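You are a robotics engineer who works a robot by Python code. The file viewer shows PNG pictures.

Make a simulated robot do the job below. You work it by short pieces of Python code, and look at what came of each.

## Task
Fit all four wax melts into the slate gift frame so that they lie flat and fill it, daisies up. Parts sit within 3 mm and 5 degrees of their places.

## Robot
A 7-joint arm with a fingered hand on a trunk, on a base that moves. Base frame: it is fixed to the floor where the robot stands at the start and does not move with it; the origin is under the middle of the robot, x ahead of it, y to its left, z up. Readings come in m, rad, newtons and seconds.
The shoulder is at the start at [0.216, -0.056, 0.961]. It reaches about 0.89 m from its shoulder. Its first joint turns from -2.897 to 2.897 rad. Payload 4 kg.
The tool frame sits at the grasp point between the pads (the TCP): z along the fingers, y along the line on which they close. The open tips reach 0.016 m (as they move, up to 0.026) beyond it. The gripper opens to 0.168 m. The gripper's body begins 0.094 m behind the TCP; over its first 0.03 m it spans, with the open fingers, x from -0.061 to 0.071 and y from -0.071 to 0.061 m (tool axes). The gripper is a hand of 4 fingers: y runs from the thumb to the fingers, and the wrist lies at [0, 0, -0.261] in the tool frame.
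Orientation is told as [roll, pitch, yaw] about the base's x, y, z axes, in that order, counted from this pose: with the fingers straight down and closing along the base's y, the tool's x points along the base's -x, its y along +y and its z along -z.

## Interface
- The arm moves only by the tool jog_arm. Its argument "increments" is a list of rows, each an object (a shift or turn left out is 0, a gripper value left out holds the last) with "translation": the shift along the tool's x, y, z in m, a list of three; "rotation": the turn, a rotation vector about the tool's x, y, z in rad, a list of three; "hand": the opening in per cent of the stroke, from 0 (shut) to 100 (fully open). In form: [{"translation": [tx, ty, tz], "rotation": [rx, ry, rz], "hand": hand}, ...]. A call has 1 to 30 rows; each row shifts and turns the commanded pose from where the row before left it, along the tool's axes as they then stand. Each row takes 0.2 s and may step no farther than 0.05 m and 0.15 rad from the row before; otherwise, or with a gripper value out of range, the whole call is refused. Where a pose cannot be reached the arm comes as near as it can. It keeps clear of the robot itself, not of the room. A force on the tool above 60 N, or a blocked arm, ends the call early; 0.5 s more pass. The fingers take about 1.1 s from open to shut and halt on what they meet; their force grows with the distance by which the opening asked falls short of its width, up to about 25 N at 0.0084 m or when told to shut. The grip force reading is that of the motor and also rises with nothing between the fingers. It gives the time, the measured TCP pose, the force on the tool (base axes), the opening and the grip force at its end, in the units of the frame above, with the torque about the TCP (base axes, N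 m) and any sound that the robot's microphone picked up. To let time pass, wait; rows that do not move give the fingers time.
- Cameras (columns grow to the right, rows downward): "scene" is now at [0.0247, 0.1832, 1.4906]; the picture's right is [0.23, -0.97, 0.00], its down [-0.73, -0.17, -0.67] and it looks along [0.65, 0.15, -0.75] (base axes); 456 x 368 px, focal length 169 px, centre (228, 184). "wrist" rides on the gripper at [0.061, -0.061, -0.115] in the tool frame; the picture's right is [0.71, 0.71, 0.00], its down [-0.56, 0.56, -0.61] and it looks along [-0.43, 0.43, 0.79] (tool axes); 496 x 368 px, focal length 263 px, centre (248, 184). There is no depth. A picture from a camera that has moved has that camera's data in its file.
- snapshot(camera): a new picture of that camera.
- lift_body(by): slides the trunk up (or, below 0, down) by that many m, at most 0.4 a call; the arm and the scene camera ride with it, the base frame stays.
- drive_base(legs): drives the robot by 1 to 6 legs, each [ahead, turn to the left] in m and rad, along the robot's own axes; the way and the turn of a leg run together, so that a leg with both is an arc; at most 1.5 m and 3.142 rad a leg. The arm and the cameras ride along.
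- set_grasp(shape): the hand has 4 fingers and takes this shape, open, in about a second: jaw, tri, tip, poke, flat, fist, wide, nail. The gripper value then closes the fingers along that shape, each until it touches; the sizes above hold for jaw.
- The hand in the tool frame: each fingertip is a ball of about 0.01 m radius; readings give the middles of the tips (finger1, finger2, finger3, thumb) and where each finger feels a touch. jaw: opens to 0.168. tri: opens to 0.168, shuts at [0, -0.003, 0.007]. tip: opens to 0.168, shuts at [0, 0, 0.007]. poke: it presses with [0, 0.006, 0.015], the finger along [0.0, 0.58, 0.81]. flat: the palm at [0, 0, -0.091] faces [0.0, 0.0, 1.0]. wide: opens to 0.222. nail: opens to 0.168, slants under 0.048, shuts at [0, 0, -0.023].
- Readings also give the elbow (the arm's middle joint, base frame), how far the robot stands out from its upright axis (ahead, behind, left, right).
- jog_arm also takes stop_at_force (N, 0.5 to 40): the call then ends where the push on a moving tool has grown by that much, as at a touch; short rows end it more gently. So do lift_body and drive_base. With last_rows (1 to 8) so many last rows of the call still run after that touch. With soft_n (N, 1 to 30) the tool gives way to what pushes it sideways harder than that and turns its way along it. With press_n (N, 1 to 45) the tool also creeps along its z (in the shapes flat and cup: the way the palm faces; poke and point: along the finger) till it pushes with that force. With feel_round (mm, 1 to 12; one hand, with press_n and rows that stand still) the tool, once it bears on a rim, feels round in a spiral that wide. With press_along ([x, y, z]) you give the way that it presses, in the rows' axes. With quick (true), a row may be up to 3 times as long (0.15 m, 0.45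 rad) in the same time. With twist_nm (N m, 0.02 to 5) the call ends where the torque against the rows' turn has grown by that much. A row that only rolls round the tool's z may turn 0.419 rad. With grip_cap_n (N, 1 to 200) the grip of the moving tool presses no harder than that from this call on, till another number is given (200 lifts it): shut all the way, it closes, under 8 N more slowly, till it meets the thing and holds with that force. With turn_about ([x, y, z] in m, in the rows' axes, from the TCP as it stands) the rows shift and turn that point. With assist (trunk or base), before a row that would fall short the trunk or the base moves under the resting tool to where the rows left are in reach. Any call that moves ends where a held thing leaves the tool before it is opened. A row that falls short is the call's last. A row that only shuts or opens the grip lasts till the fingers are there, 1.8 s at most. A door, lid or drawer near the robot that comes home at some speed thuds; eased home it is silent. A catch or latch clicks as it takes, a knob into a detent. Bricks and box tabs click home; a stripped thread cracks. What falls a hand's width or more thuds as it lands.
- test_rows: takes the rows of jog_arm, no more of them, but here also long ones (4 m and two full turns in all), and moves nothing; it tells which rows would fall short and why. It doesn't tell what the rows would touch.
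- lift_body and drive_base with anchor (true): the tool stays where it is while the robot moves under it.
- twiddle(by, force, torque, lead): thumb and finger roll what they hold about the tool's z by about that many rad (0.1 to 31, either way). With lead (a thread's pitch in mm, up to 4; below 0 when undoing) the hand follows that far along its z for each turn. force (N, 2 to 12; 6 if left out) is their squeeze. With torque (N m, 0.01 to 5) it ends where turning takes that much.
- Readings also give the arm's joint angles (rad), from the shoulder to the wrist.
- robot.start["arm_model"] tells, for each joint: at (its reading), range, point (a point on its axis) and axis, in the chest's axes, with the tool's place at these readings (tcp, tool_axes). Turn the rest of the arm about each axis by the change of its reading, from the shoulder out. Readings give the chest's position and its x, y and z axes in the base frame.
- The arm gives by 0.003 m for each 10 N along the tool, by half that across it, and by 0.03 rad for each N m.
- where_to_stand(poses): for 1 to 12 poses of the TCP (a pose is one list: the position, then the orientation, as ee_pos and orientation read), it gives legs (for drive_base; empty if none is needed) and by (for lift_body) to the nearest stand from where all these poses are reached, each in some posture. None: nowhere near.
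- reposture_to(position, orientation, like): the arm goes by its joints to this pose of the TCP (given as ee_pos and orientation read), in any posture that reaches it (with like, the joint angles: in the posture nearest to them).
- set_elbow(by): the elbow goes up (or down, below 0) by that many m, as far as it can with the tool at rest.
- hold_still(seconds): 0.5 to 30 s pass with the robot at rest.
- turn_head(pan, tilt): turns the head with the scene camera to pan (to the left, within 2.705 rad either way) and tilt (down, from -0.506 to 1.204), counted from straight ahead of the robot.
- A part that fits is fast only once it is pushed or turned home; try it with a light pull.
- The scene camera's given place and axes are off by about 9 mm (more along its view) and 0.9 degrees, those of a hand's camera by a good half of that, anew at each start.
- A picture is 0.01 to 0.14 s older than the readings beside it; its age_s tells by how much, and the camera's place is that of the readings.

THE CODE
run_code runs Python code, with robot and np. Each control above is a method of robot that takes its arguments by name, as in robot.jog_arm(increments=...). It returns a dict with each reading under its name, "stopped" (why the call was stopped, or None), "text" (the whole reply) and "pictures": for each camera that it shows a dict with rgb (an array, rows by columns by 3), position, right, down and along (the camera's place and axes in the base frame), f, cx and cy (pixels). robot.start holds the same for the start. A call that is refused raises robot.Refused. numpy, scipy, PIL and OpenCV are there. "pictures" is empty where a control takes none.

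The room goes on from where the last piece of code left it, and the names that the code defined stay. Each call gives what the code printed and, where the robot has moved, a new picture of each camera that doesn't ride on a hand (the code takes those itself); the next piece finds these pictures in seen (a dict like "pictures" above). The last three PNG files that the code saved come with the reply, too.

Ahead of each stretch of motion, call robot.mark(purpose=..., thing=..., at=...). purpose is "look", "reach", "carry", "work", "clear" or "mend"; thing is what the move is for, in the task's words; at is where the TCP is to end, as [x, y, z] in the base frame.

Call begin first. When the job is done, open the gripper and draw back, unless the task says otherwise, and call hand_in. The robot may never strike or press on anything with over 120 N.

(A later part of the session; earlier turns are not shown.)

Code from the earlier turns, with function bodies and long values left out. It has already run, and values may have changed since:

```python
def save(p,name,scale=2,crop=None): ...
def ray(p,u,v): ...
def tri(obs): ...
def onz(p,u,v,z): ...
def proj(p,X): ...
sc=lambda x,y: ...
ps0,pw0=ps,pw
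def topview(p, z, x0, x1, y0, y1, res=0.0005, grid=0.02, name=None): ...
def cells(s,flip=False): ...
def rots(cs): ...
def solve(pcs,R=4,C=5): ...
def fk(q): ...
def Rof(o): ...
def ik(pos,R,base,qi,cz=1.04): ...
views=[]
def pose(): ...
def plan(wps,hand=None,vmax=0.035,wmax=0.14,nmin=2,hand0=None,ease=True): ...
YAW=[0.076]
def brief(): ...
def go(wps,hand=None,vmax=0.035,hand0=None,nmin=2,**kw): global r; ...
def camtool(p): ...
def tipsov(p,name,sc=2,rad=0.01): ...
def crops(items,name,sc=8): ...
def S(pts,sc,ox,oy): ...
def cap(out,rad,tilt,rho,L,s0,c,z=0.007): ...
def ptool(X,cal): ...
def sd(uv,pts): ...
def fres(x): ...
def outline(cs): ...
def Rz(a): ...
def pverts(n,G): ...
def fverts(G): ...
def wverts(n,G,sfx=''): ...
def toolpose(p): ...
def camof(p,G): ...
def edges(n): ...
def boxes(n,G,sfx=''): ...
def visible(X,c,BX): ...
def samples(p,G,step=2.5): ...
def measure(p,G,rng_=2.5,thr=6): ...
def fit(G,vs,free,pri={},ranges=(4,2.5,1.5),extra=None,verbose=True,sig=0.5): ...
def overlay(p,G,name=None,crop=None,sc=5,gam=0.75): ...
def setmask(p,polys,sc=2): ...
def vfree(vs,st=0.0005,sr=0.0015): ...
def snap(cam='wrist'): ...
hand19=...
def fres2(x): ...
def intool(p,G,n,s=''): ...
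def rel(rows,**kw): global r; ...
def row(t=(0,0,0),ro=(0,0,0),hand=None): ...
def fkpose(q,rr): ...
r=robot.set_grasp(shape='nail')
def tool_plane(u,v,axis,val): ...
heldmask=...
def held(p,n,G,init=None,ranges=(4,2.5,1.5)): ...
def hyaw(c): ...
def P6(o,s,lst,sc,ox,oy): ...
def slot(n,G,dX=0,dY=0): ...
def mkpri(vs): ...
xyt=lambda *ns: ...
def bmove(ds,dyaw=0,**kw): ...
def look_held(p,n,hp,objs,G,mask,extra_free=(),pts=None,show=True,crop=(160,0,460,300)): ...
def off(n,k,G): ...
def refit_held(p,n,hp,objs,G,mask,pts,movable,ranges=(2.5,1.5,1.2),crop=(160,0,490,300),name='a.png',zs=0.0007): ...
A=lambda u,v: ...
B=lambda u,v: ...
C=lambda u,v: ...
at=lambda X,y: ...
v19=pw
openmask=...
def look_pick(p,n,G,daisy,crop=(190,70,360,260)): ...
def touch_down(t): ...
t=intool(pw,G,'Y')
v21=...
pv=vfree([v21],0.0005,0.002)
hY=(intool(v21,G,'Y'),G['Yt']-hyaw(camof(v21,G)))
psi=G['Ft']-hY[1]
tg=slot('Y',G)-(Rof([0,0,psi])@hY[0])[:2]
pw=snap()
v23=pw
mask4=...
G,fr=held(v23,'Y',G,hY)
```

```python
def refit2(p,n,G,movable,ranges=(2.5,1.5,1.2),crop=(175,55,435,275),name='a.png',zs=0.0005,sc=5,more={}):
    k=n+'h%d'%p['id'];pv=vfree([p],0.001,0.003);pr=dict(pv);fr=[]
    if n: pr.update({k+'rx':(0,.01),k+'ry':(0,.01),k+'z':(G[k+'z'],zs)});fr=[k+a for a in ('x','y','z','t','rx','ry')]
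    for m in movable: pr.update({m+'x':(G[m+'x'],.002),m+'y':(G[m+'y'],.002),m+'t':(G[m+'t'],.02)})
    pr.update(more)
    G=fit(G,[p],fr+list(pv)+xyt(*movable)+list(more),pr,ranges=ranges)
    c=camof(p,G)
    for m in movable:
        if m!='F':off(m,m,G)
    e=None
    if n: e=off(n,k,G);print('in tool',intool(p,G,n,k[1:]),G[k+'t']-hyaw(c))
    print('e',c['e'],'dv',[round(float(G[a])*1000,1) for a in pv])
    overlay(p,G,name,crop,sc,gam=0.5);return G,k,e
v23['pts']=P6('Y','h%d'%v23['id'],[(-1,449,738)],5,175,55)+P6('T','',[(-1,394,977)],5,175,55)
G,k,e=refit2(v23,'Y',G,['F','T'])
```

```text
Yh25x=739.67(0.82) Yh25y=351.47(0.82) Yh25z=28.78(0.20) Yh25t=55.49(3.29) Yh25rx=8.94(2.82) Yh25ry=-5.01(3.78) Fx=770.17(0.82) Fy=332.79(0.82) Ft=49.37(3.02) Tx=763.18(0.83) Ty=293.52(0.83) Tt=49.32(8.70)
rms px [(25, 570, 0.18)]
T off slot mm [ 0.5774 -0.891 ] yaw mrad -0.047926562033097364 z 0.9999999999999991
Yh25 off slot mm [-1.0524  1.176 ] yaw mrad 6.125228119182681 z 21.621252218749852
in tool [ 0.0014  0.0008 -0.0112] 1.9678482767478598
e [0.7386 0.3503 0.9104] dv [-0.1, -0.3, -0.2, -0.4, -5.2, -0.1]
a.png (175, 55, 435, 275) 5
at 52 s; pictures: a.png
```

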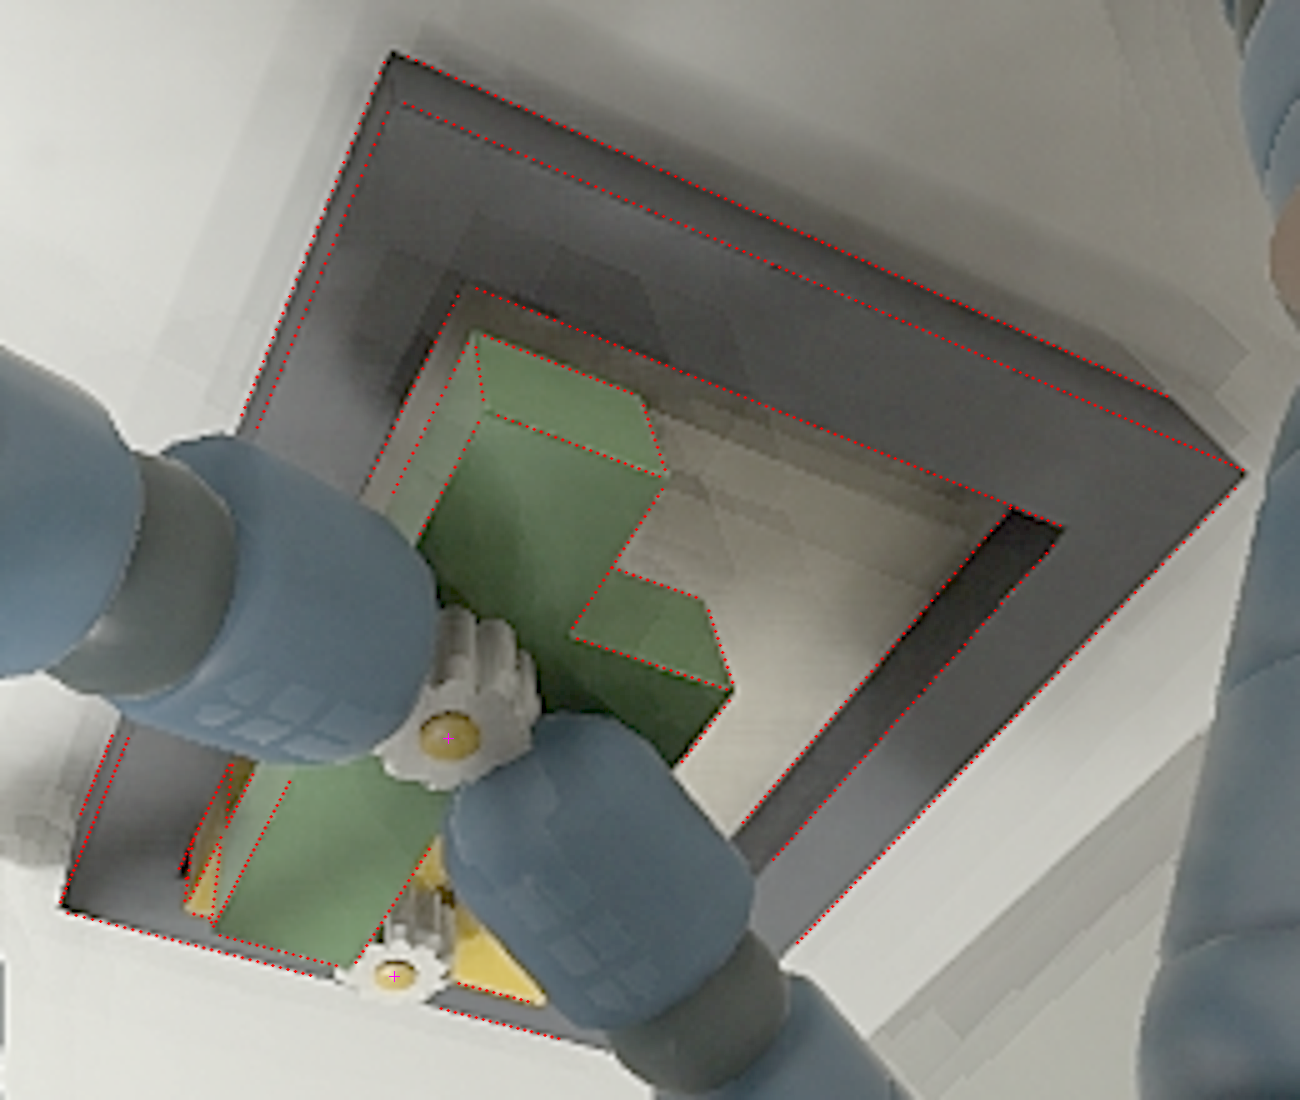

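```python
def fmove(ds,dyaw=0,hand=None,**kw):
    """rows given as shifts (mm) in the frame's axes"""
    R=Rof(r['orientation']);rows=[row(R.T@Rz(G['Ft'])@np.array(d)/1000) for d in ds]
    if dyaw: rows[0]['rotation']=[0,0,-float(dyaw)]
    if hand is not None: rows[0]['hand']=hand
    rel(rows,**kw)
def again(n,hp,objs,mask,daisy,movable=(),**kw):
    global G,pw
    pw=snap();setmask(pw,mask);pw['objs']=list(objs);pw['pts']=[]
    pv=vfree([pw],0.001,0.003);G,fr=held(pw,n,G,hp);k=n+'h%d'%pw['id']
    G=fit(G,[pw],list(pv)+fr[:3],pv,ranges=(3,2),verbose=False)
    G,fr=held(pw,n,G,hp)
    pw['pts']=[(n,k[1:],-1,*daisy)] if daisy else []
    G,k,e=refit2(pw,n,G,movable,ranges=(2,1.5,1.2),**kw);return k,e
hY=(intool(v23,G,'Y',k[1:]),G[k+'t']-hyaw(camof(v23,G)));dY=v23['pts'][0][3:]
fmove([(1.2,-1.6,-2.0),(0,0,-2.2)],dyaw=-0.006,hand=6.5,stop_at_force=3)
k,e=again('Y',hY,[('F',''),('T','')],mask4,dY)
```

```text
time: 52.7
ee_pos: [0.7416, 0.3467, 0.9054]
orientation: [0.005, -0.004, -1.921]
wrist_force: [1.0, 0.1, 1.4]
wrist_torque: [-0.02, -0.01, -0.04]
finger_gap: 0.0127
finger_force: 6.3
shape: nail
fingertips: [[0.0987, -0.0002, 0.0047], [0.0, 0.0161, -0.0236], [-0.0972, 0.0002, 0.0046], [-0.0003, -0.0152, -0.0234]]
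touch: [-, [0.0024, 0.009, -0.0228], -, [0.0008, -0.0066, -0.0234]]
joint angles: [0.127, -0.438, 0.572, 1.388, 0.016, 1.18, 0.721]
elbow: [0.4785, 0.2445, 1.2415]
joints allow a turn about the tool's z of: [2.443, -3.84]
trunk travel left (down, up): [-0.524, 0.066]
robot x, y, heading: [0.1009, 0.1829, 0.074]
stands out: [0.739, 0.263, 0.267, 0.267]
chest position: [0.0965, 0.1838, 1.0404]
chest axes: [[0.9973, 0.074, 0.0], [-0.074, 0.9973, -0.0001], [0.0, 0.0001, 1.0]]
head pan, tilt: [0.234, 0.843]
Yh26x=741.71(0.10) Yh26y=349.14(0.11) Yh26z=24.18(0.21) Yh26t=43.14(1.75) Yh26rx=-4.87(3.16) Yh26ry=-11.81(4.10)
rms px [(26, 571, 0.19)]
Yh26 off slot mm [ 0.87   -1.2537] yaw mrad -6.224055795679528 z 17.017966989552143
in tool [ 0.0014  0.0008 -0.0114] 1.9650492101977064
e [0.7406 0.3481 0.9056] dv [-0.3, 0.9, 0.6, -1.5, -4.0, 0.3]
a.png (175, 55, 435, 275) 5
at 53 s; pictures: scene, a.png
```

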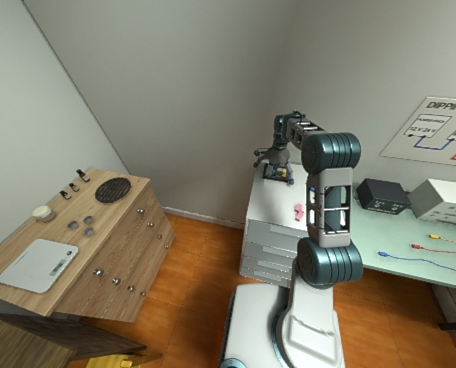

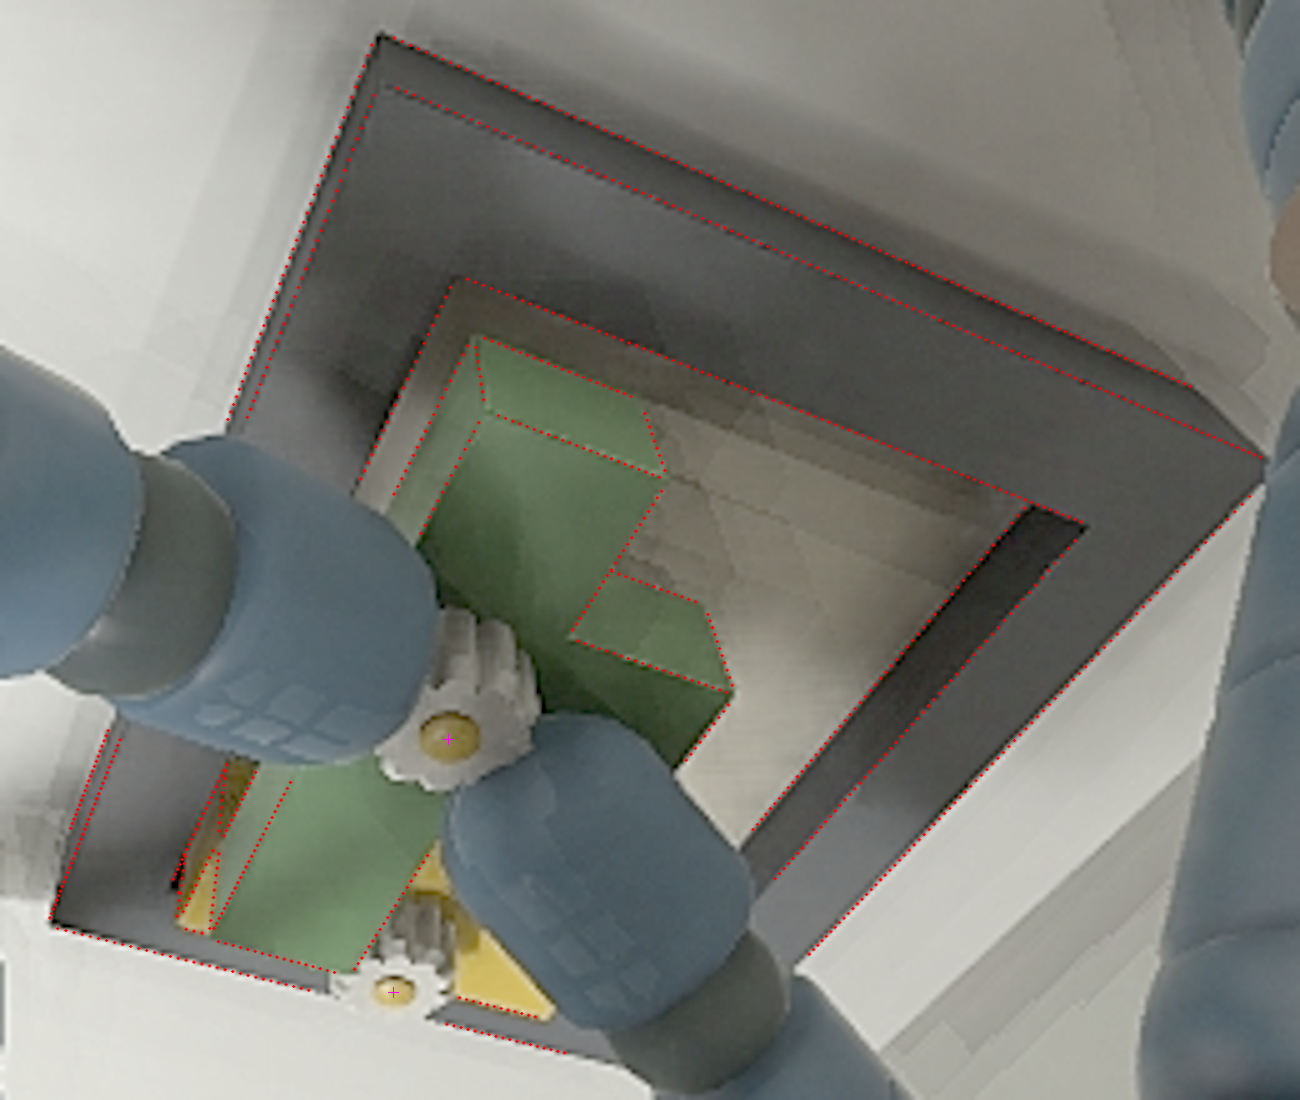

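```python
fmove([(-0.6,0.9,0),(0,0,-2),(0,0,-2),(0,0,-1.5)],dyaw=0.003,stop_at_force=2.5)
k,e=again('Y',hY,[('F',''),('T','')],mask4,dY)
```

```text
time: 53.9
ee_pos: [0.7395, 0.3474, 0.9055]
orientation: [0.007, -0.003, -1.922]
wrist_force: [0.7, -0.2, 0.1]
wrist_torque: [0.01, -0.01, 0.0]
finger_gap: 0.0128
finger_force: 5.6
shape: nail
fingertips: [[0.0987, -0.0002, 0.0047], [0.0, 0.0161, -0.0236], [-0.0972, 0.0002, 0.0046], [-0.0003, -0.0152, -0.0234]]
touch: [-, [0.0021, 0.0086, -0.0228], -, [0.0013, -0.0073, -0.0229]]
joint angles: [0.127, -0.438, 0.571, 1.393, 0.017, 1.176, 0.721]
elbow: [0.4806, 0.2465, 1.2423]
joints allow a turn about the tool's z of: [2.443, -3.84]
trunk travel left (down, up): [-0.524, 0.066]
robot x, y, heading: [0.101, 0.1829, 0.074]
stands out: [0.738, 0.263, 0.267, 0.267]
chest position: [0.0966, 0.1838, 1.0404]
chest axes: [[0.9973, 0.074, -0.0001], [-0.074, 0.9973, -0.0001], [0.0001, 0.0001, 1.0]]
head pan, tilt: [0.234, 0.843]
stopped in row 4: the force on the tool changed by as much as was asked; the commanded pose now lies on the row's line, as far along as the tool got
Yh27x=740.95(0.11) Yh27y=349.65(0.11) Yh27z=23.22(0.20) Yh27t=49.26(1.72) Yh27rx=7.93(2.87) Yh27ry=-19.73(4.03)
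rms px [(27, 591, 0.19)]
Yh27 off slot mm [ 0.1289 -0.7088] yaw mrad -0.10904472218425942 z 16.055358335311666
in tool [ 0.0015  0.0008 -0.0113] 1.9708780701470843
e [0.7398 0.3485 0.9047] dv [0.1, 0.7, -0.3, -1.9, -3.8, 0.2]
a.png (175, 55, 435, 275) 5
at 54 s; pictures: scene, a.png
```

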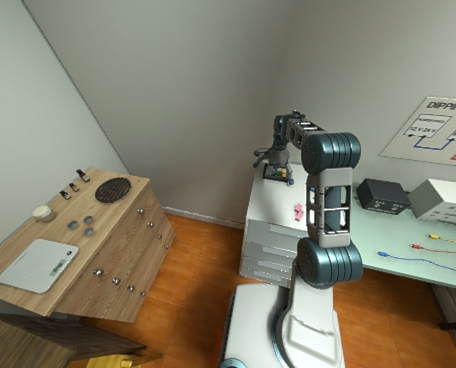

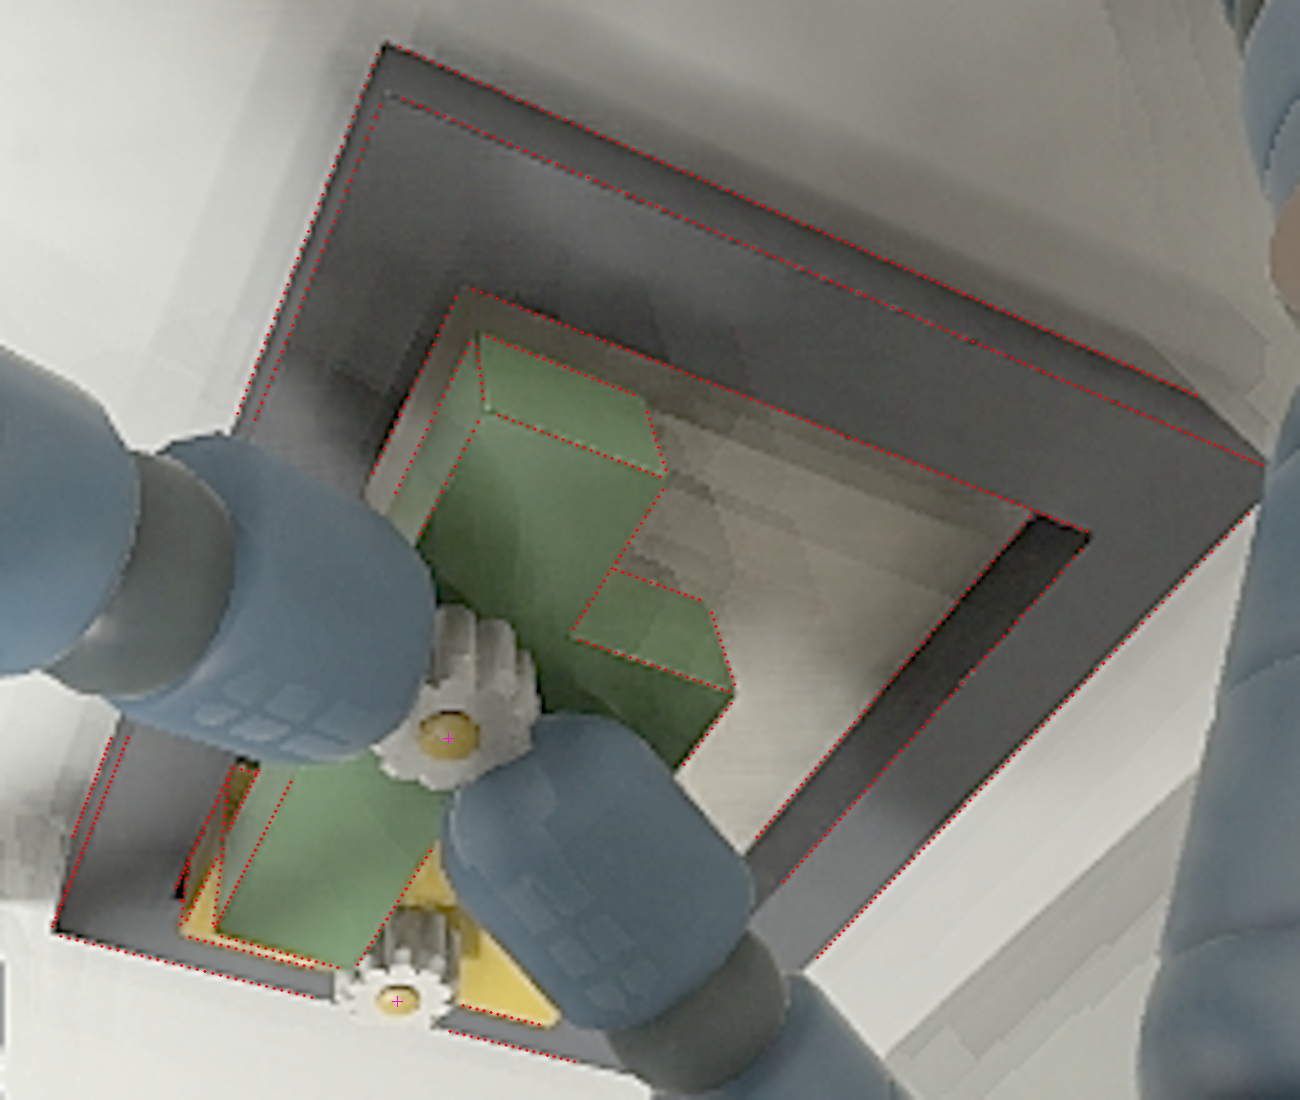

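```python
fmove([(-0.5,1.3,0.3),(0,0,-1.3),(0,0,-1.3),(0,0,-1.3)],stop_at_force=2.5)
k,e=again('Y',hY,[('F',''),('T','')],mask4,dY)
```

```text
time: 55.1
ee_pos: [0.7419, 0.3501, 0.9012]
orientation: [0.004, -0.004, -1.923]
wrist_force: [-0.2, 0.5, 0.2]
wrist_torque: [0.02, 0.02, 0.0]
finger_gap: 0.0128
finger_force: 5.9
shape: nail
fingertips: [[0.0987, -0.0002, 0.0047], [0.0, 0.0161, -0.0236], [-0.0972, 0.0002, 0.0046], [-0.0003, -0.0152, -0.0234]]
touch: [-, [0.0021, 0.0074, -0.0229], -, [0.0015, -0.0088, -0.0226]]
joint angles: [0.124, -0.438, 0.578, 1.391, 0.016, 1.171, 0.723]
elbow: [0.4809, 0.2463, 1.2386]
joints allow a turn about the tool's z of: [2.443, -3.84]
trunk travel left (down, up): [-0.524, 0.066]
robot x, y, heading: [0.1009, 0.1829, 0.074]
stands out: [0.739, 0.263, 0.267, 0.267]
chest position: [0.0967, 0.1838, 1.0404]
chest axes: [[0.9973, 0.074, -0.0002], [-0.074, 0.9973, -0.0001], [0.0002, 0.0001, 1.0]]
head pan, tilt: [0.234, 0.843]
Yh28x=741.82(0.11) Yh28y=351.27(0.12) Yh28z=20.19(0.21) Yh28t=48.21(1.82) Yh28rx=5.66(2.96) Yh28ry=-10.25(4.15)
rms px [(28, 588, 0.18)]
Yh28 off slot mm [1.0855 0.8621] yaw mrad -1.1517286838043232 z 13.024856121865643
in tool [ 0.0015  0.0008 -0.0112] 1.9694484845189288
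e [0.7407 0.3501 0.9017] dv [-0.7, 0.2, 0.2, 0.2, -5.3, 0.9]
a.png (175, 55, 435, 275) 5
at 55 s; pictures: scene, a.png
```

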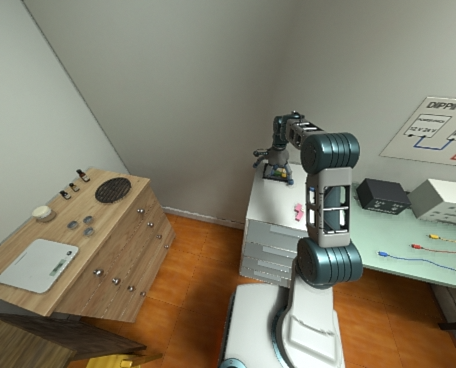

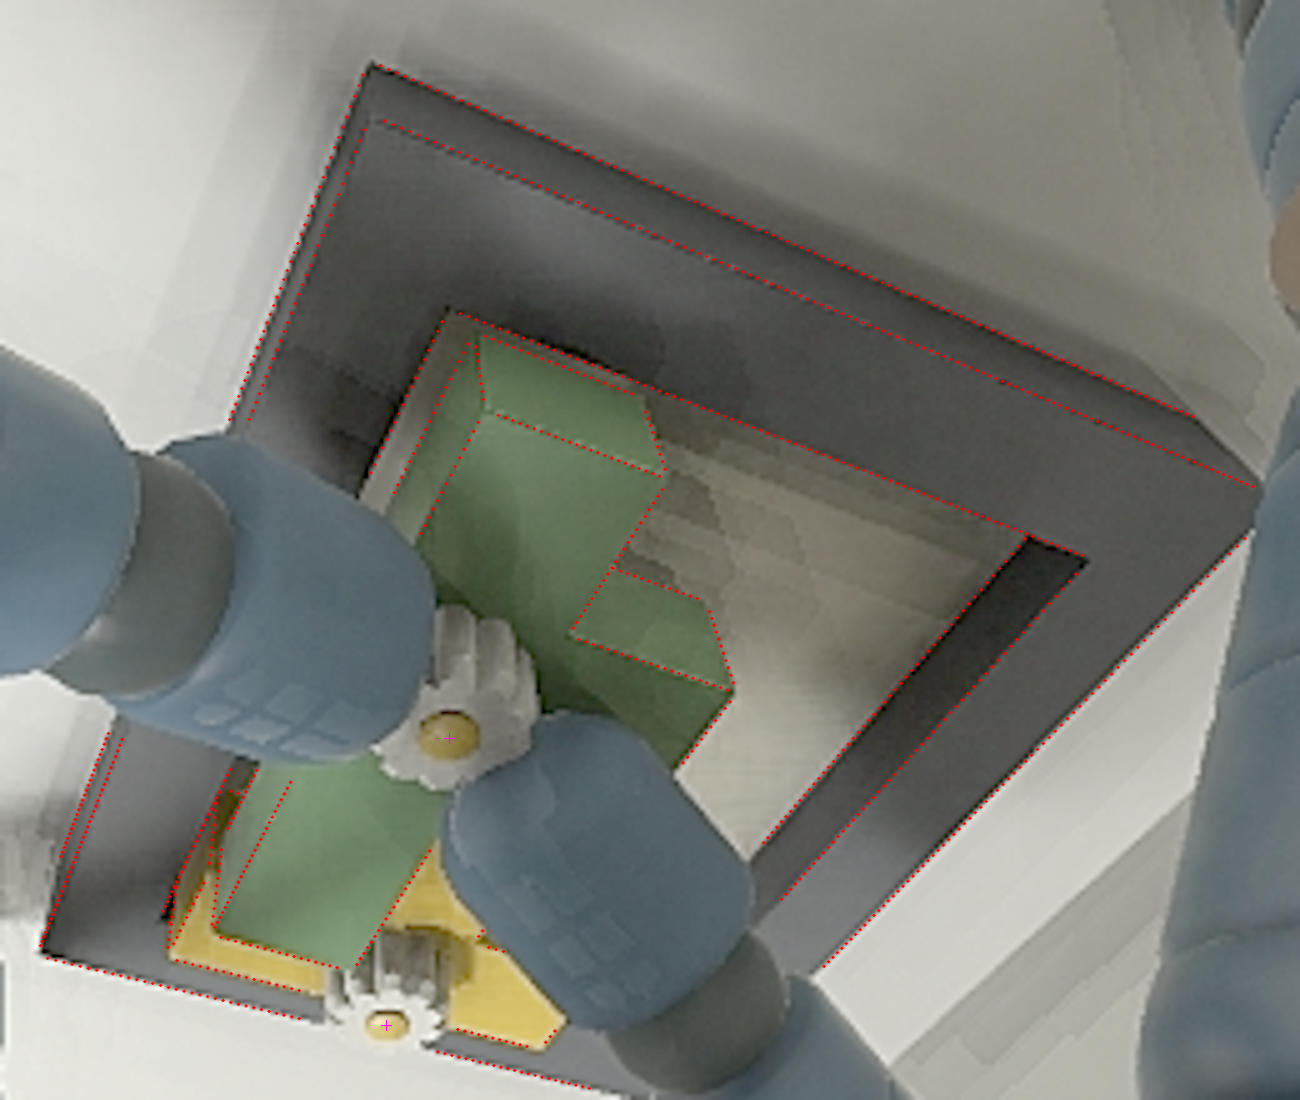

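```python
fmove([(-1.4,-0.5,0),(0,0,-2),(0,0,-2),(0,0,-2),(0,0,-2),(0,0,-2),(0,0,-1.5),(0,0,-1.5)],stop_at_force=2.5)
k,e=again('Y',hY,[('F',''),('T','')],mask4,dY,crop=(165,55,445,300),sc=4)
```

```text
time: 56.5
ee_pos: [0.7396, 0.3467, 0.8997]
orientation: [0.004, -0.004, -1.923]
wrist_force: [-0.2, -0.3, 1.8]
wrist_torque: [-0.02, 0.03, -0.01]
finger_gap: 0.0128
finger_force: 6.3
shape: nail
fingertips: [[0.0987, -0.0002, 0.0047], [-0.0003, 0.015, -0.0245], [-0.0972, 0.0002, 0.0046], [-0.0003, -0.0152, -0.0234]]
touch: [-, [0.0017, 0.0083, -0.0225], -, [0.0019, -0.0077, -0.0207]]
joint angles: [0.129, -0.442, 0.571, 1.412, 0.016, 1.157, 0.724]
elbow: [0.4811, 0.2449, 1.2405]
joints allow a turn about the tool's z of: [2.443, -3.84]
trunk travel left (down, up): [-0.524, 0.066]
robot x, y, heading: [0.101, 0.1829, 0.074]
stands out: [0.736, 0.263, 0.267, 0.267]
chest position: [0.0965, 0.1838, 1.0404]
chest axes: [[0.9973, 0.074, 0.0], [-0.074, 0.9973, -0.0001], [0.0, 0.0001, 1.0]]
head pan, tilt: [0.234, 0.843]
stopped in row 4: the force on the tool changed by as much as was asked; the commanded pose now lies on the row's line, as far along as the tool got
Yh29x=739.13(0.11) Yh29y=349.48(0.13) Yh29z=18.28(0.21) Yh29t=51.22(1.81) Yh29rx=3.21(2.91) Yh29ry=2.43(4.00)
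rms px [(29, 563, 0.19)]
Yh29 off slot mm [-1.6918 -0.7892] yaw mrad 1.852361892775628 z 11.119221827677954
in tool [ 0.0015  0.0006 -0.0114] 1.9732212965542064
e [0.7382 0.3482 0.8996] dv [-1.1, 0.8, -0.0, -1.3, -5.5, -0.0]
a.png (165, 55, 445, 300) 4
at 56 s; pictures: scene, a.png
```

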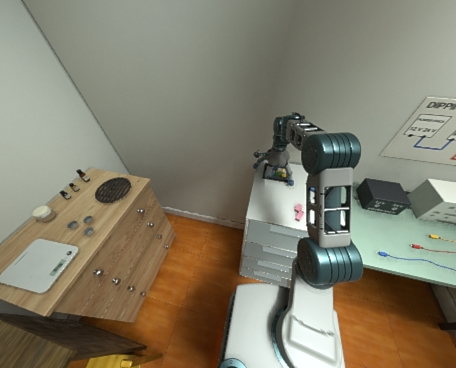

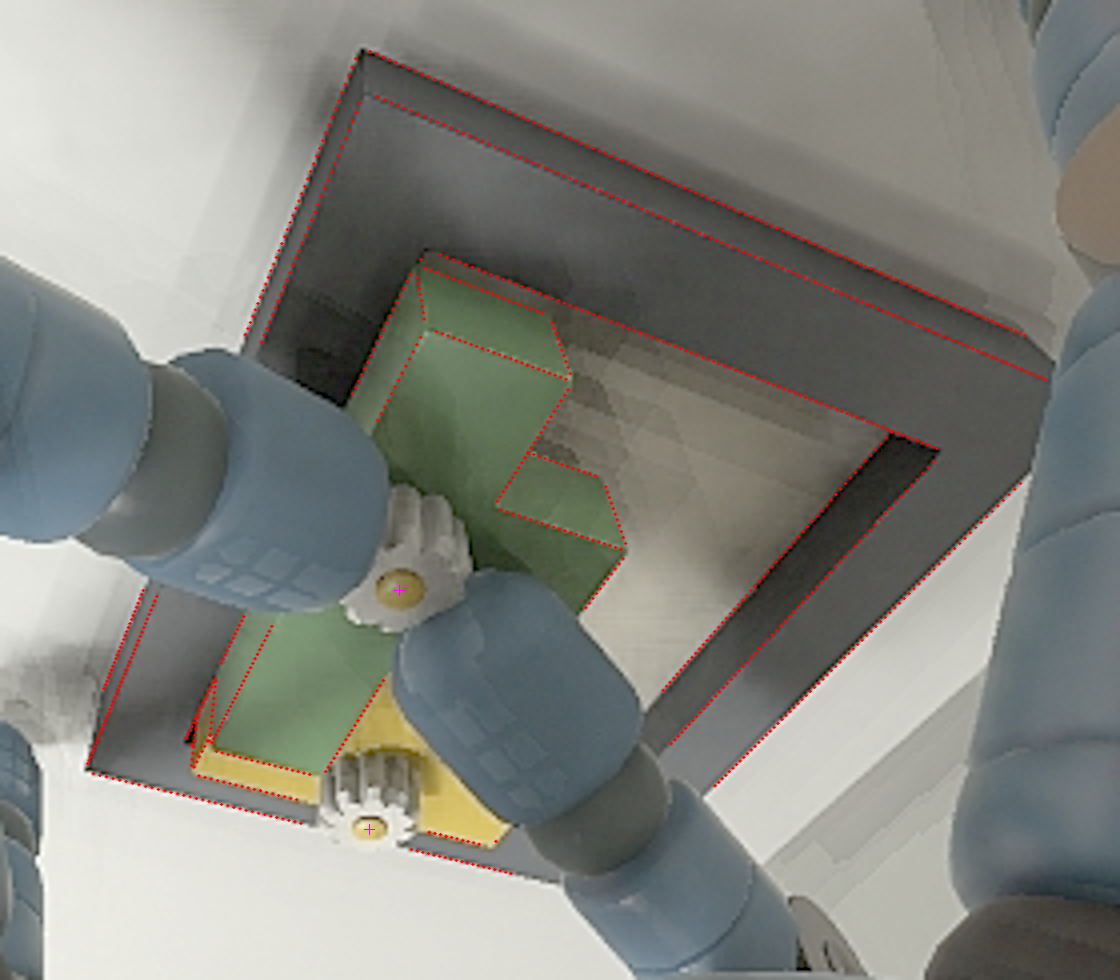

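```python
fmove([(0.8,0.4,0.2),(0.7,0.3,0),(0,0,-1),(0,0,-2),(0,0,-2),(0,0,-2),(0,0,-1.5),(0,0,-1.5),(0,0,-1.5)],stop_at_force=2.5)
k,e=again('Y',hY,[('F',''),('T','')],mask4,dY,crop=(165,55,445,300),sc=4)
```

```text
time: 58.9
ee_pos: [0.7402, 0.3481, 0.8918]
orientation: [0.004, -0.006, -1.912]
wrist_force: [-0.3, -0.8, 2.9]
wrist_torque: [-0.15, 0.05, 0.01]
finger_gap: 0.0129
finger_force: 5.9
shape: nail
fingertips: [[0.1, -0.0002, 0.0035], [0.0009, 0.0155, -0.0256], [-0.102, -0.0004, 0.003], [0.0001, -0.0152, -0.0229]]
touch: [-, [0.0017, 0.0082, -0.023], [-0.102, -0.0005, 0.0111], [0.0008, -0.0084, -0.0222]]
joint angles: [0.126, -0.442, 0.588, 1.415, 0.021, 1.14, 0.714]
elbow: [0.4845, 0.2461, 1.2389]
joints allow a turn about the tool's z of: [2.443, -3.84]
trunk travel left (down, up): [-0.524, 0.066]
robot x, y, heading: [0.1009, 0.1829, 0.074]
stands out: [0.738, 0.263, 0.267, 0.267]
chest position: [0.0965, 0.1838, 1.0404]
chest axes: [[0.9973, 0.074, 0.0001], [-0.074, 0.9973, -0.0001], [-0.0001, 0.0001, 1.0]]
head pan, tilt: [0.234, 0.843]
stopped in row 9: the force on the tool changed by as much as was asked; the commanded pose now lies on the row's line, as far along as the tool got
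Yh30x=740.14(0.11) Yh30y=351.01(0.14) Yh30z=9.99(0.24) Yh30t=55.80(1.96) Yh30rx=-5.45(3.04) Yh30ry=-28.53(5.40)
rms px [(30, 590, 0.2)]
Yh30 off slot mm [-0.6092  0.6893] yaw mrad 6.433832744551095 z 2.828746819680983
in tool [ 0.0023  0.0005 -0.0122] 1.968564214260243
e [0.739  0.3489 0.8906] dv [-0.7, 0.8, -1.0, -0.8, -4.8, 0.7]
a.png (165, 55, 445, 300) 4
at 59 s; pictures: scene, a.png
```

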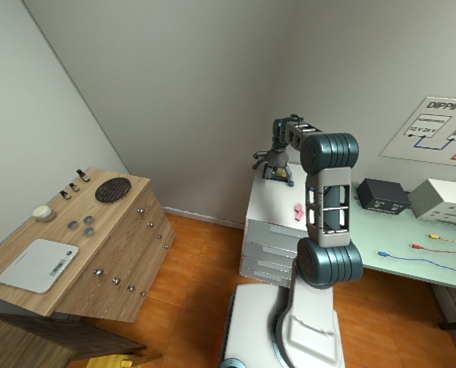

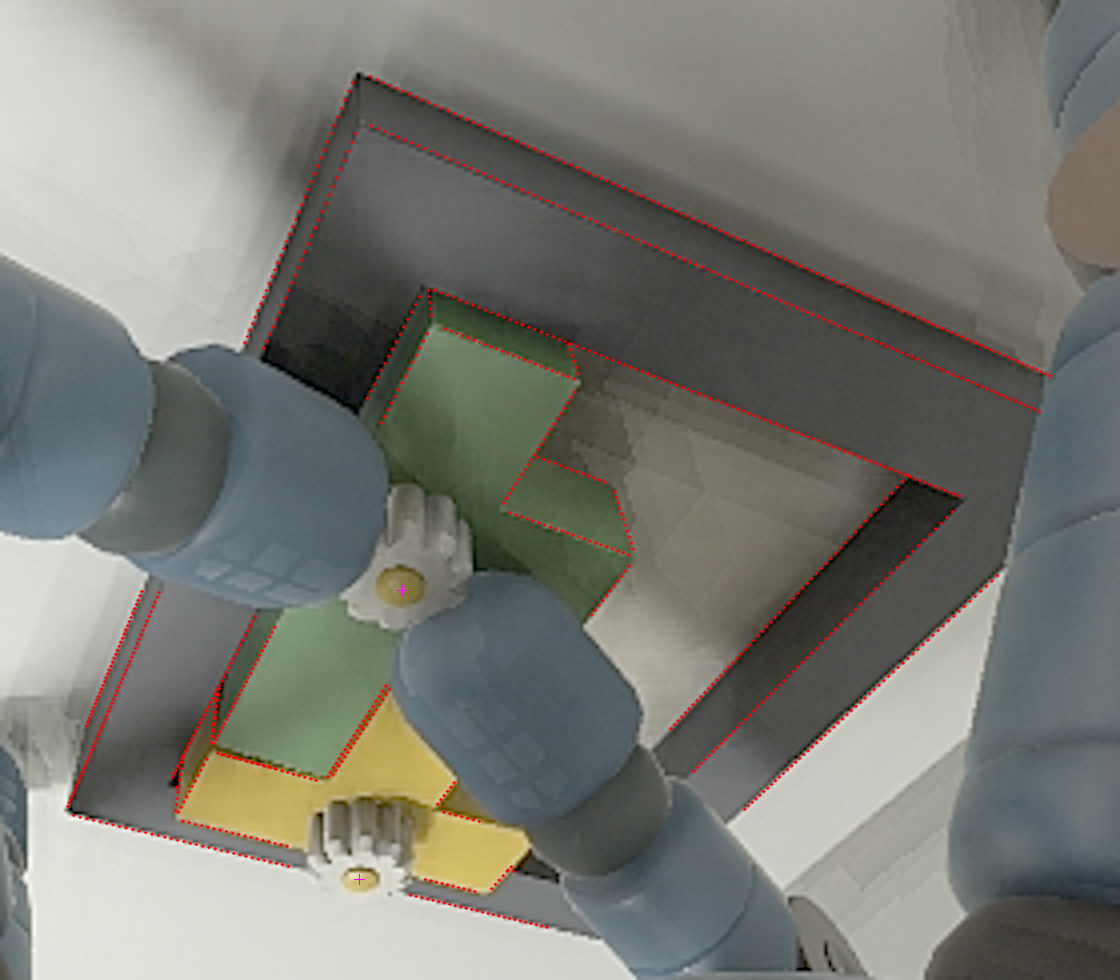

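```python
robot.mark(purpose='clear',thing='green wax melt',at=[0.74,0.348,0.92])
rel([row(hand=15)])
pw=snap();v_rel=pw
YAW[0]=-1.912;p0=np.array(r['ee_pos'])
robot.mark(purpose='reach',thing='blue wax melt',at=[G['Vx'],G['Vy'],0.883])
go([(p0+[0,0,0.02],-1.912),([0.735,0.31,0.938],-2.1),([G['Vx']+0.003,G['Vy']+0.012,0.925],-2.95),([G['Vx'],G['Vy'],0.897],-3.026)],vmax=0.025)
pw=snap();save(pw,'w.png',2);v24=pw;crops([(v_rel,(165,55,445,300))],'b.png',4)
```

```text
time: 60.2
ee_pos: [0.7405, 0.3482, 0.8915]
orientation: [0.004, -0.003, -1.915]
wrist_force: [-0.6, -0.3, 0.9]
mean force: [0.1, -0.02, 1.04]
wrist_torque: [0.02, -0.02, 0.02]
finger_gap: 0.025
finger_force: 0.0
shape: nail
fingertips: [[0.1226, -0.0001, -0.0113], [-0.0004, 0.0228, -0.0247], [-0.123, 0.0, -0.0115], [-0.0009, -0.0222, -0.0241]]
touch: [-, [0.0021, 0.0173, -0.0133], -, -]
joint angles: [0.127, -0.442, 0.586, 1.419, 0.014, 1.134, 0.717]
elbow: [0.484, 0.2461, 1.2375]
joints allow a turn about the tool's z of: [2.443, -3.84]
trunk travel left (down, up): [-0.524, 0.066]
robot x, y, heading: [0.1009, 0.1829, 0.074]
stands out: [0.742, 0.263, 0.267, 0.267]
chest position: [0.0966, 0.1838, 1.0404]
chest axes: [[0.9973, 0.074, 0.0], [-0.074, 0.9973, -0.0001], [0.0, 0.0001, 1.0]]
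head pan, tilt: [0.234, 0.843]
time: 63.1
ee_pos: [0.6953, 0.1268, 0.8975]
orientation: [-0.004, -0.002, -3.023]
wrist_force: [-0.6, -0.1, 0.5]
wrist_torque: [-0.04, 0.02, 0.0]
finger_gap: 0.0251
finger_force: 0.0
shape: nail
fingertips: [[0.1242, 0.0, -0.0134], [0.0007, 0.0221, -0.0224], [-0.1241, 0.0005, -0.0129], [-0.0009, -0.0222, -0.0241]]
joint angles: [0.316, -0.18, 0.321, 1.799, -0.005, 1.023, 1.396]
elbow: [0.4335, 0.1433, 1.2774]
joints allow a turn about the tool's z of: [1.745, -4.538]
trunk travel left (down, up): [-0.524, 0.066]
robot x, y, heading: [0.1009, 0.1829, 0.074]
stands out: [0.731, 0.263, 0.267, 0.267]
chest position: [0.0966, 0.1837, 1.0404]
chest axes: [[0.9973, 0.074, 0.0], [-0.074, 0.9973, 0.0], [0.0, 0.0, 1.0]]
head pan, tilt: [0.234, 0.843]
at 63 s; pictures: scene, w.png, b.png
```

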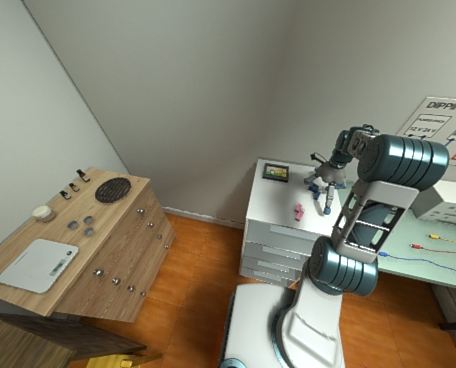

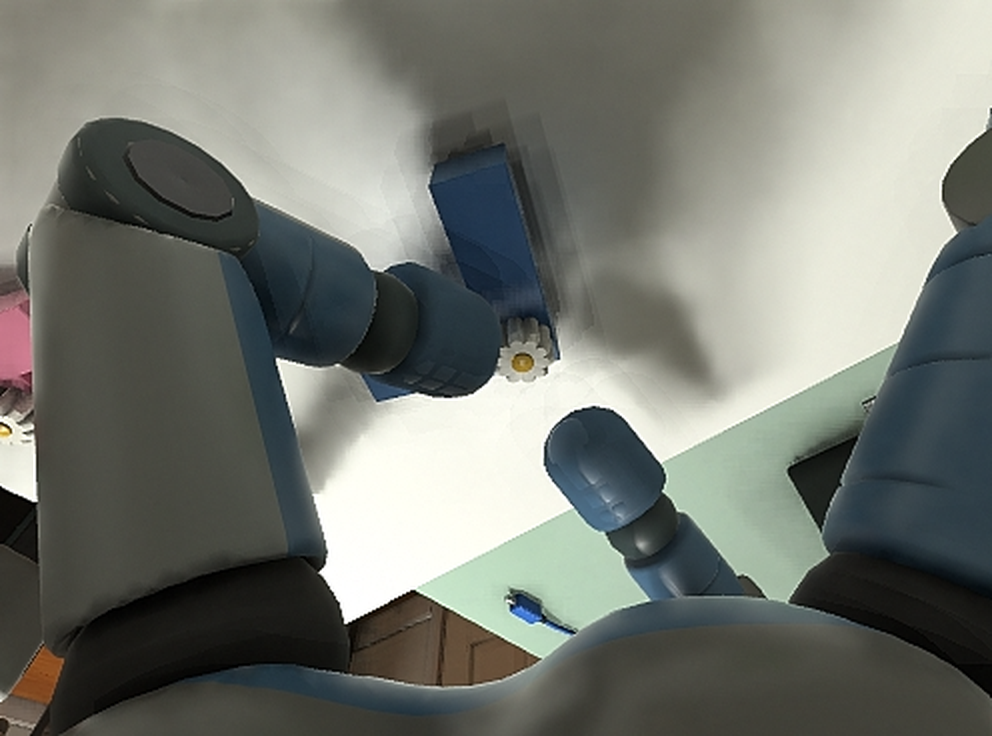

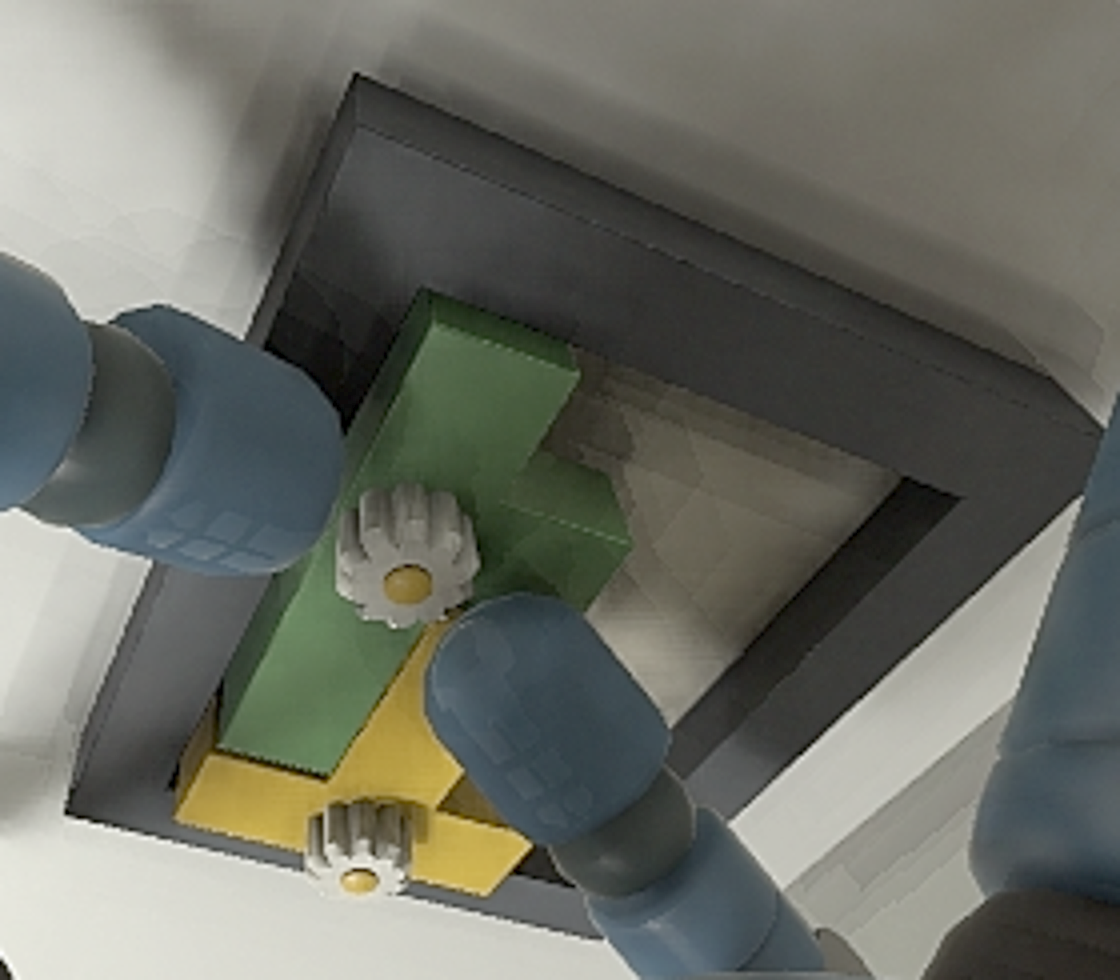

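```python
for a in 'xyt':G['Y'+a]=G[k+a]
G['Yz']=G[k+'z']-0.0005
setmask(v_rel,openmask);v_rel['objs']=[('F',''),('T',''),('Y','')]
v_rel['pts']=P6('Y','',[(-1,407,584)],4,165,55)+P6('T','',[(-1,359,881)],4,165,55)
G,_,_=refit2(v_rel,'',G,['T','Y'],crop=(165,55,445,300),sc=4,name='b.png',more={'Yz':(G['Yz'],.003),'Tz':(G['Tz'],.003),'Yrx':(0,.03),'Yry':(0,.03)})
G,t=look_pick(v24,'V',G,(522,362),crop=(160,50,320,220))
```

```text
Tx=763.26(0.19) Ty=293.86(0.39) Tt=47.86(3.02) Yx=739.83(0.37) Yy=351.86(0.21) Yt=68.68(5.92) Yz=10.55(0.44) Tz=8.35(0.30) Yrx=-7.35(5.00) Yry=5.84(10.12)
rms px [(31, 566, 0.17)]
T off slot mm [ 0.67   -0.5565] yaw mrad -1.5066398613844887 z 1.188220847017432
Y off slot mm [-0.8781  1.5542] yaw mrad 19.31701978641788 z 3.3906254727834906
e [0.7394 0.349  0.8905] dv [-0.8, 0.2, -0.5, -0.1, -4.0, -0.1]
b.png (165, 55, 445, 300) 4
Vx=696.54(0.68) Vy=127.21(0.69) Vt=-1944.94(2.60)
rms px [(32, 139, 0.19)]
in tool [0.0008 0.0001 0.0051] rel yaw 1.0776831894705448 e [0.6958 0.1272 0.8979] [-0.1, -0.0, 0.7, -0.6, 0.0, -0.0]
a.png (160, 50, 320, 220) 5
at 63 s; pictures: b.png, a.png
```

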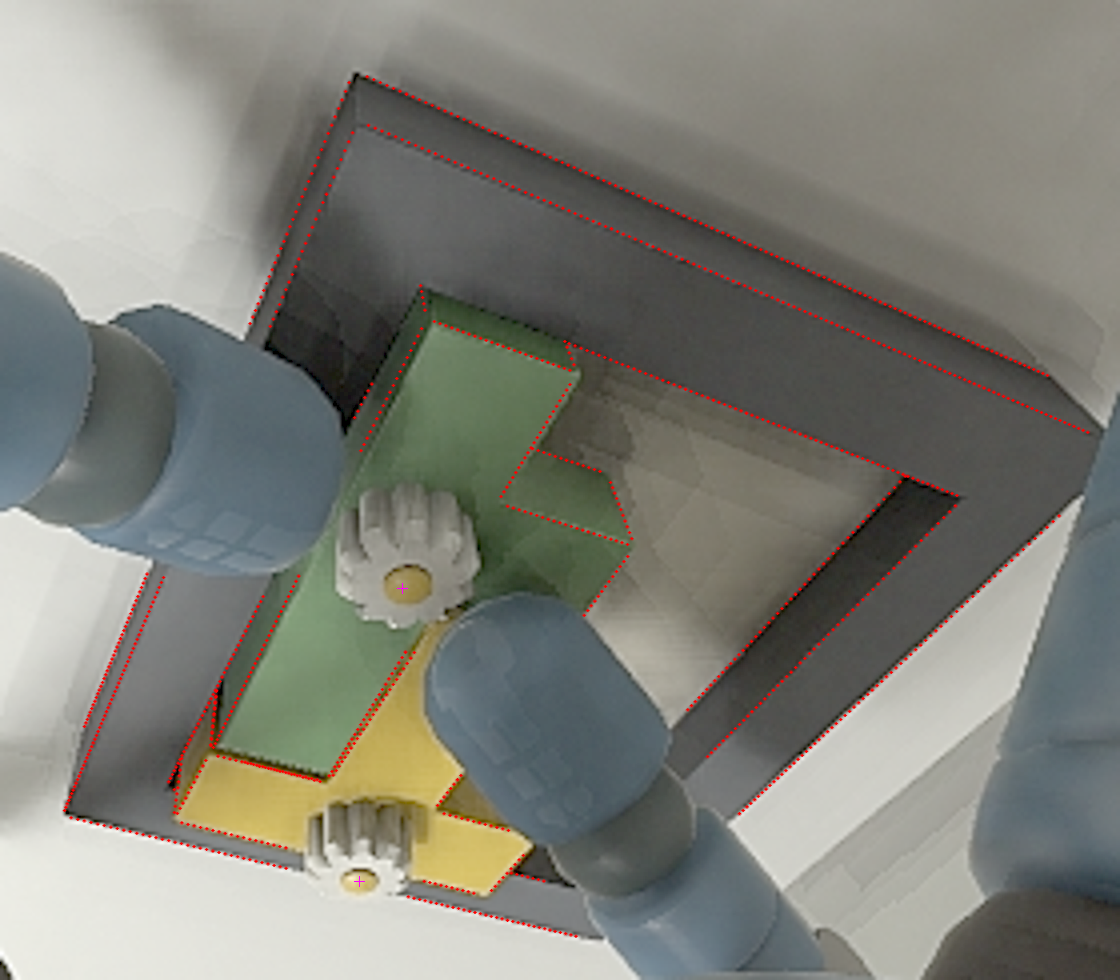

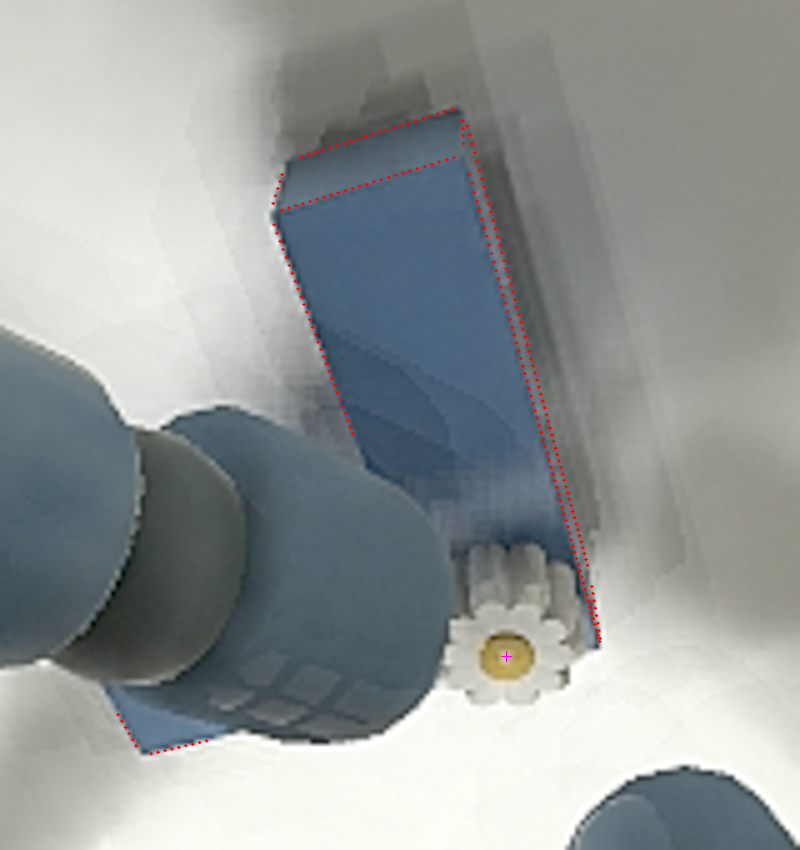

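```python
def pick(n,t,name):
    global G,pw
    touch_down(t)
    pw=snap();setmask(pw,openmask);pw['objs']=[(n,'')];pv=vfree([pw],0.001,0.003);G=fit(G,[pw],list(pv),pv,ranges=(3,1.5));t=intool(pw,G,n);print(t)
    if r['stopped'] and abs(t[0])<0.002 and abs(t[1])<0.003 and t[2]<-0.009:
        rel([row(hand=0)],grip_cap_n=6,press_n=3)
        a=snap()
        robot.mark(purpose='carry',thing=name,at=[*slot(n,G),0.89])
        rel([row((0,0,-0.005)),row((0,0,-0.008)),row((0,0,-0.008))])
        b=snap();crops([(a,(165,60,340,250)),(b,(165,60,340,250))],'a.png',4);return a,b
v25,v26=pick('V',t,'blue wax melt')
```

```text
time: 64.9
ee_pos: [0.6967, 0.1269, 0.8825]
orientation: [-0.003, -0.001, -3.033]
wrist_force: [1.3, -0.8, 2.2]
wrist_torque: [0.03, -0.01, -0.03]
finger_gap: 0.0252
finger_force: 0.0
shape: nail
fingertips: [[0.1242, 0.0, -0.0134], [0.0007, 0.0221, -0.0224], [-0.1241, 0.0005, -0.0129], [-0.0009, -0.0222, -0.0241]]
touch: [-, -, -, [0.0021, -0.017, -0.0139]]
joint angles: [0.314, -0.176, 0.349, 1.819, -0.005, 0.976, 1.401]
elbow: [0.4365, 0.1447, 1.2754]
joints allow a turn about the tool's z of: [1.745, -4.538]
trunk travel left (down, up): [-0.524, 0.066]
robot x, y, heading: [0.1009, 0.1829, 0.074]
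stands out: [0.732, 0.263, 0.267, 0.267]
chest position: [0.0965, 0.1838, 1.0404]
chest axes: [[0.9973, 0.074, 0.0001], [-0.074, 0.9973, -0.0001], [-0.0001, 0.0, 1.0]]
head pan, tilt: [0.234, 0.843]
stopped in row 6: the force on the tool changed by as much as was asked; the commanded pose now lies on the row's line, as far along as the tool got

rms px [(33, 180, 0.21)]
[-0.0001  0.     -0.0103]
time: 66.8
ee_pos: [0.697, 0.127, 0.8821]
orientation: [-0.001, 0.001, -3.033]
wrist_force: [-0.5, 1.0, 6.0]
wrist_torque: [0.01, -0.01, -0.04]
finger_gap: 0.014
finger_force: 5.9
shape: nail
fingertips: [[0.1156, -0.0012, -0.0058], [-0.0004, 0.0149, -0.0242], [-0.1156, -0.0009, -0.0065], [0.0002, -0.0161, -0.0252]]
touch: [[0.1155, 0.0003, 0.0014], [0.0004, 0.0077, -0.0224], [-0.1157, -0.0002, 0.002], [0.0004, -0.0078, -0.0236]]
joint angles: [0.312, -0.176, 0.351, 1.82, -0.003, 0.972, 1.401]
elbow: [0.442, 0.1424, 1.2758]
joints allow a turn about the tool's z of: [1.745, -4.538]
trunk travel left (down, up): [-0.524, 0.066]
robot x, y, heading: [0.1009, 0.1829, 0.074]
stands out: [0.723, 0.263, 0.267, 0.267]
chest position: [0.0962, 0.1838, 1.0405]
chest axes: [[0.9973, 0.074, 0.0004], [-0.074, 0.9973, -0.0001], [-0.0004, 0.0001, 1.0]]
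head pan, tilt: [0.234, 0.843]
time: 67.9
ee_pos: [0.6978, 0.1272, 0.9014]
orientation: [-0.001, -0.001, -3.032]
wrist_force: [-0.3, -0.7, 0.2]
wrist_torque: [0.0, 0.0, 0.01]
finger_gap: 0.0138
finger_force: 6.2
shape: nail
fingertips: [[0.1005, -0.0003, 0.003], [0.0001, 0.0156, -0.0235], [-0.1049, 0.0004, 0.0021], [0.0, -0.0154, -0.0248]]
touch: [-, [0.0001, 0.0078, -0.0212], -, [0.0012, -0.0083, -0.0234]]
joint angles: [0.309, -0.171, 0.321, 1.789, -0.003, 1.035, 1.398]
elbow: [0.4359, 0.1431, 1.2793]
joints allow a turn about the tool's z of: [1.745, -4.538]
trunk travel left (down, up): [-0.524, 0.066]
robot x, y, heading: [0.1009, 0.1829, 0.074]
stands out: [0.709, 0.263, 0.267, 0.267]
chest position: [0.0967, 0.1837, 1.0404]
chest axes: [[0.9973, 0.074, -0.0002], [-0.074, 0.9973, 0.0], [0.0002, 0.0, 1.0]]
head pan, tilt: [0.234, 0.843]
at 68 s; pictures: scene, a.png
```

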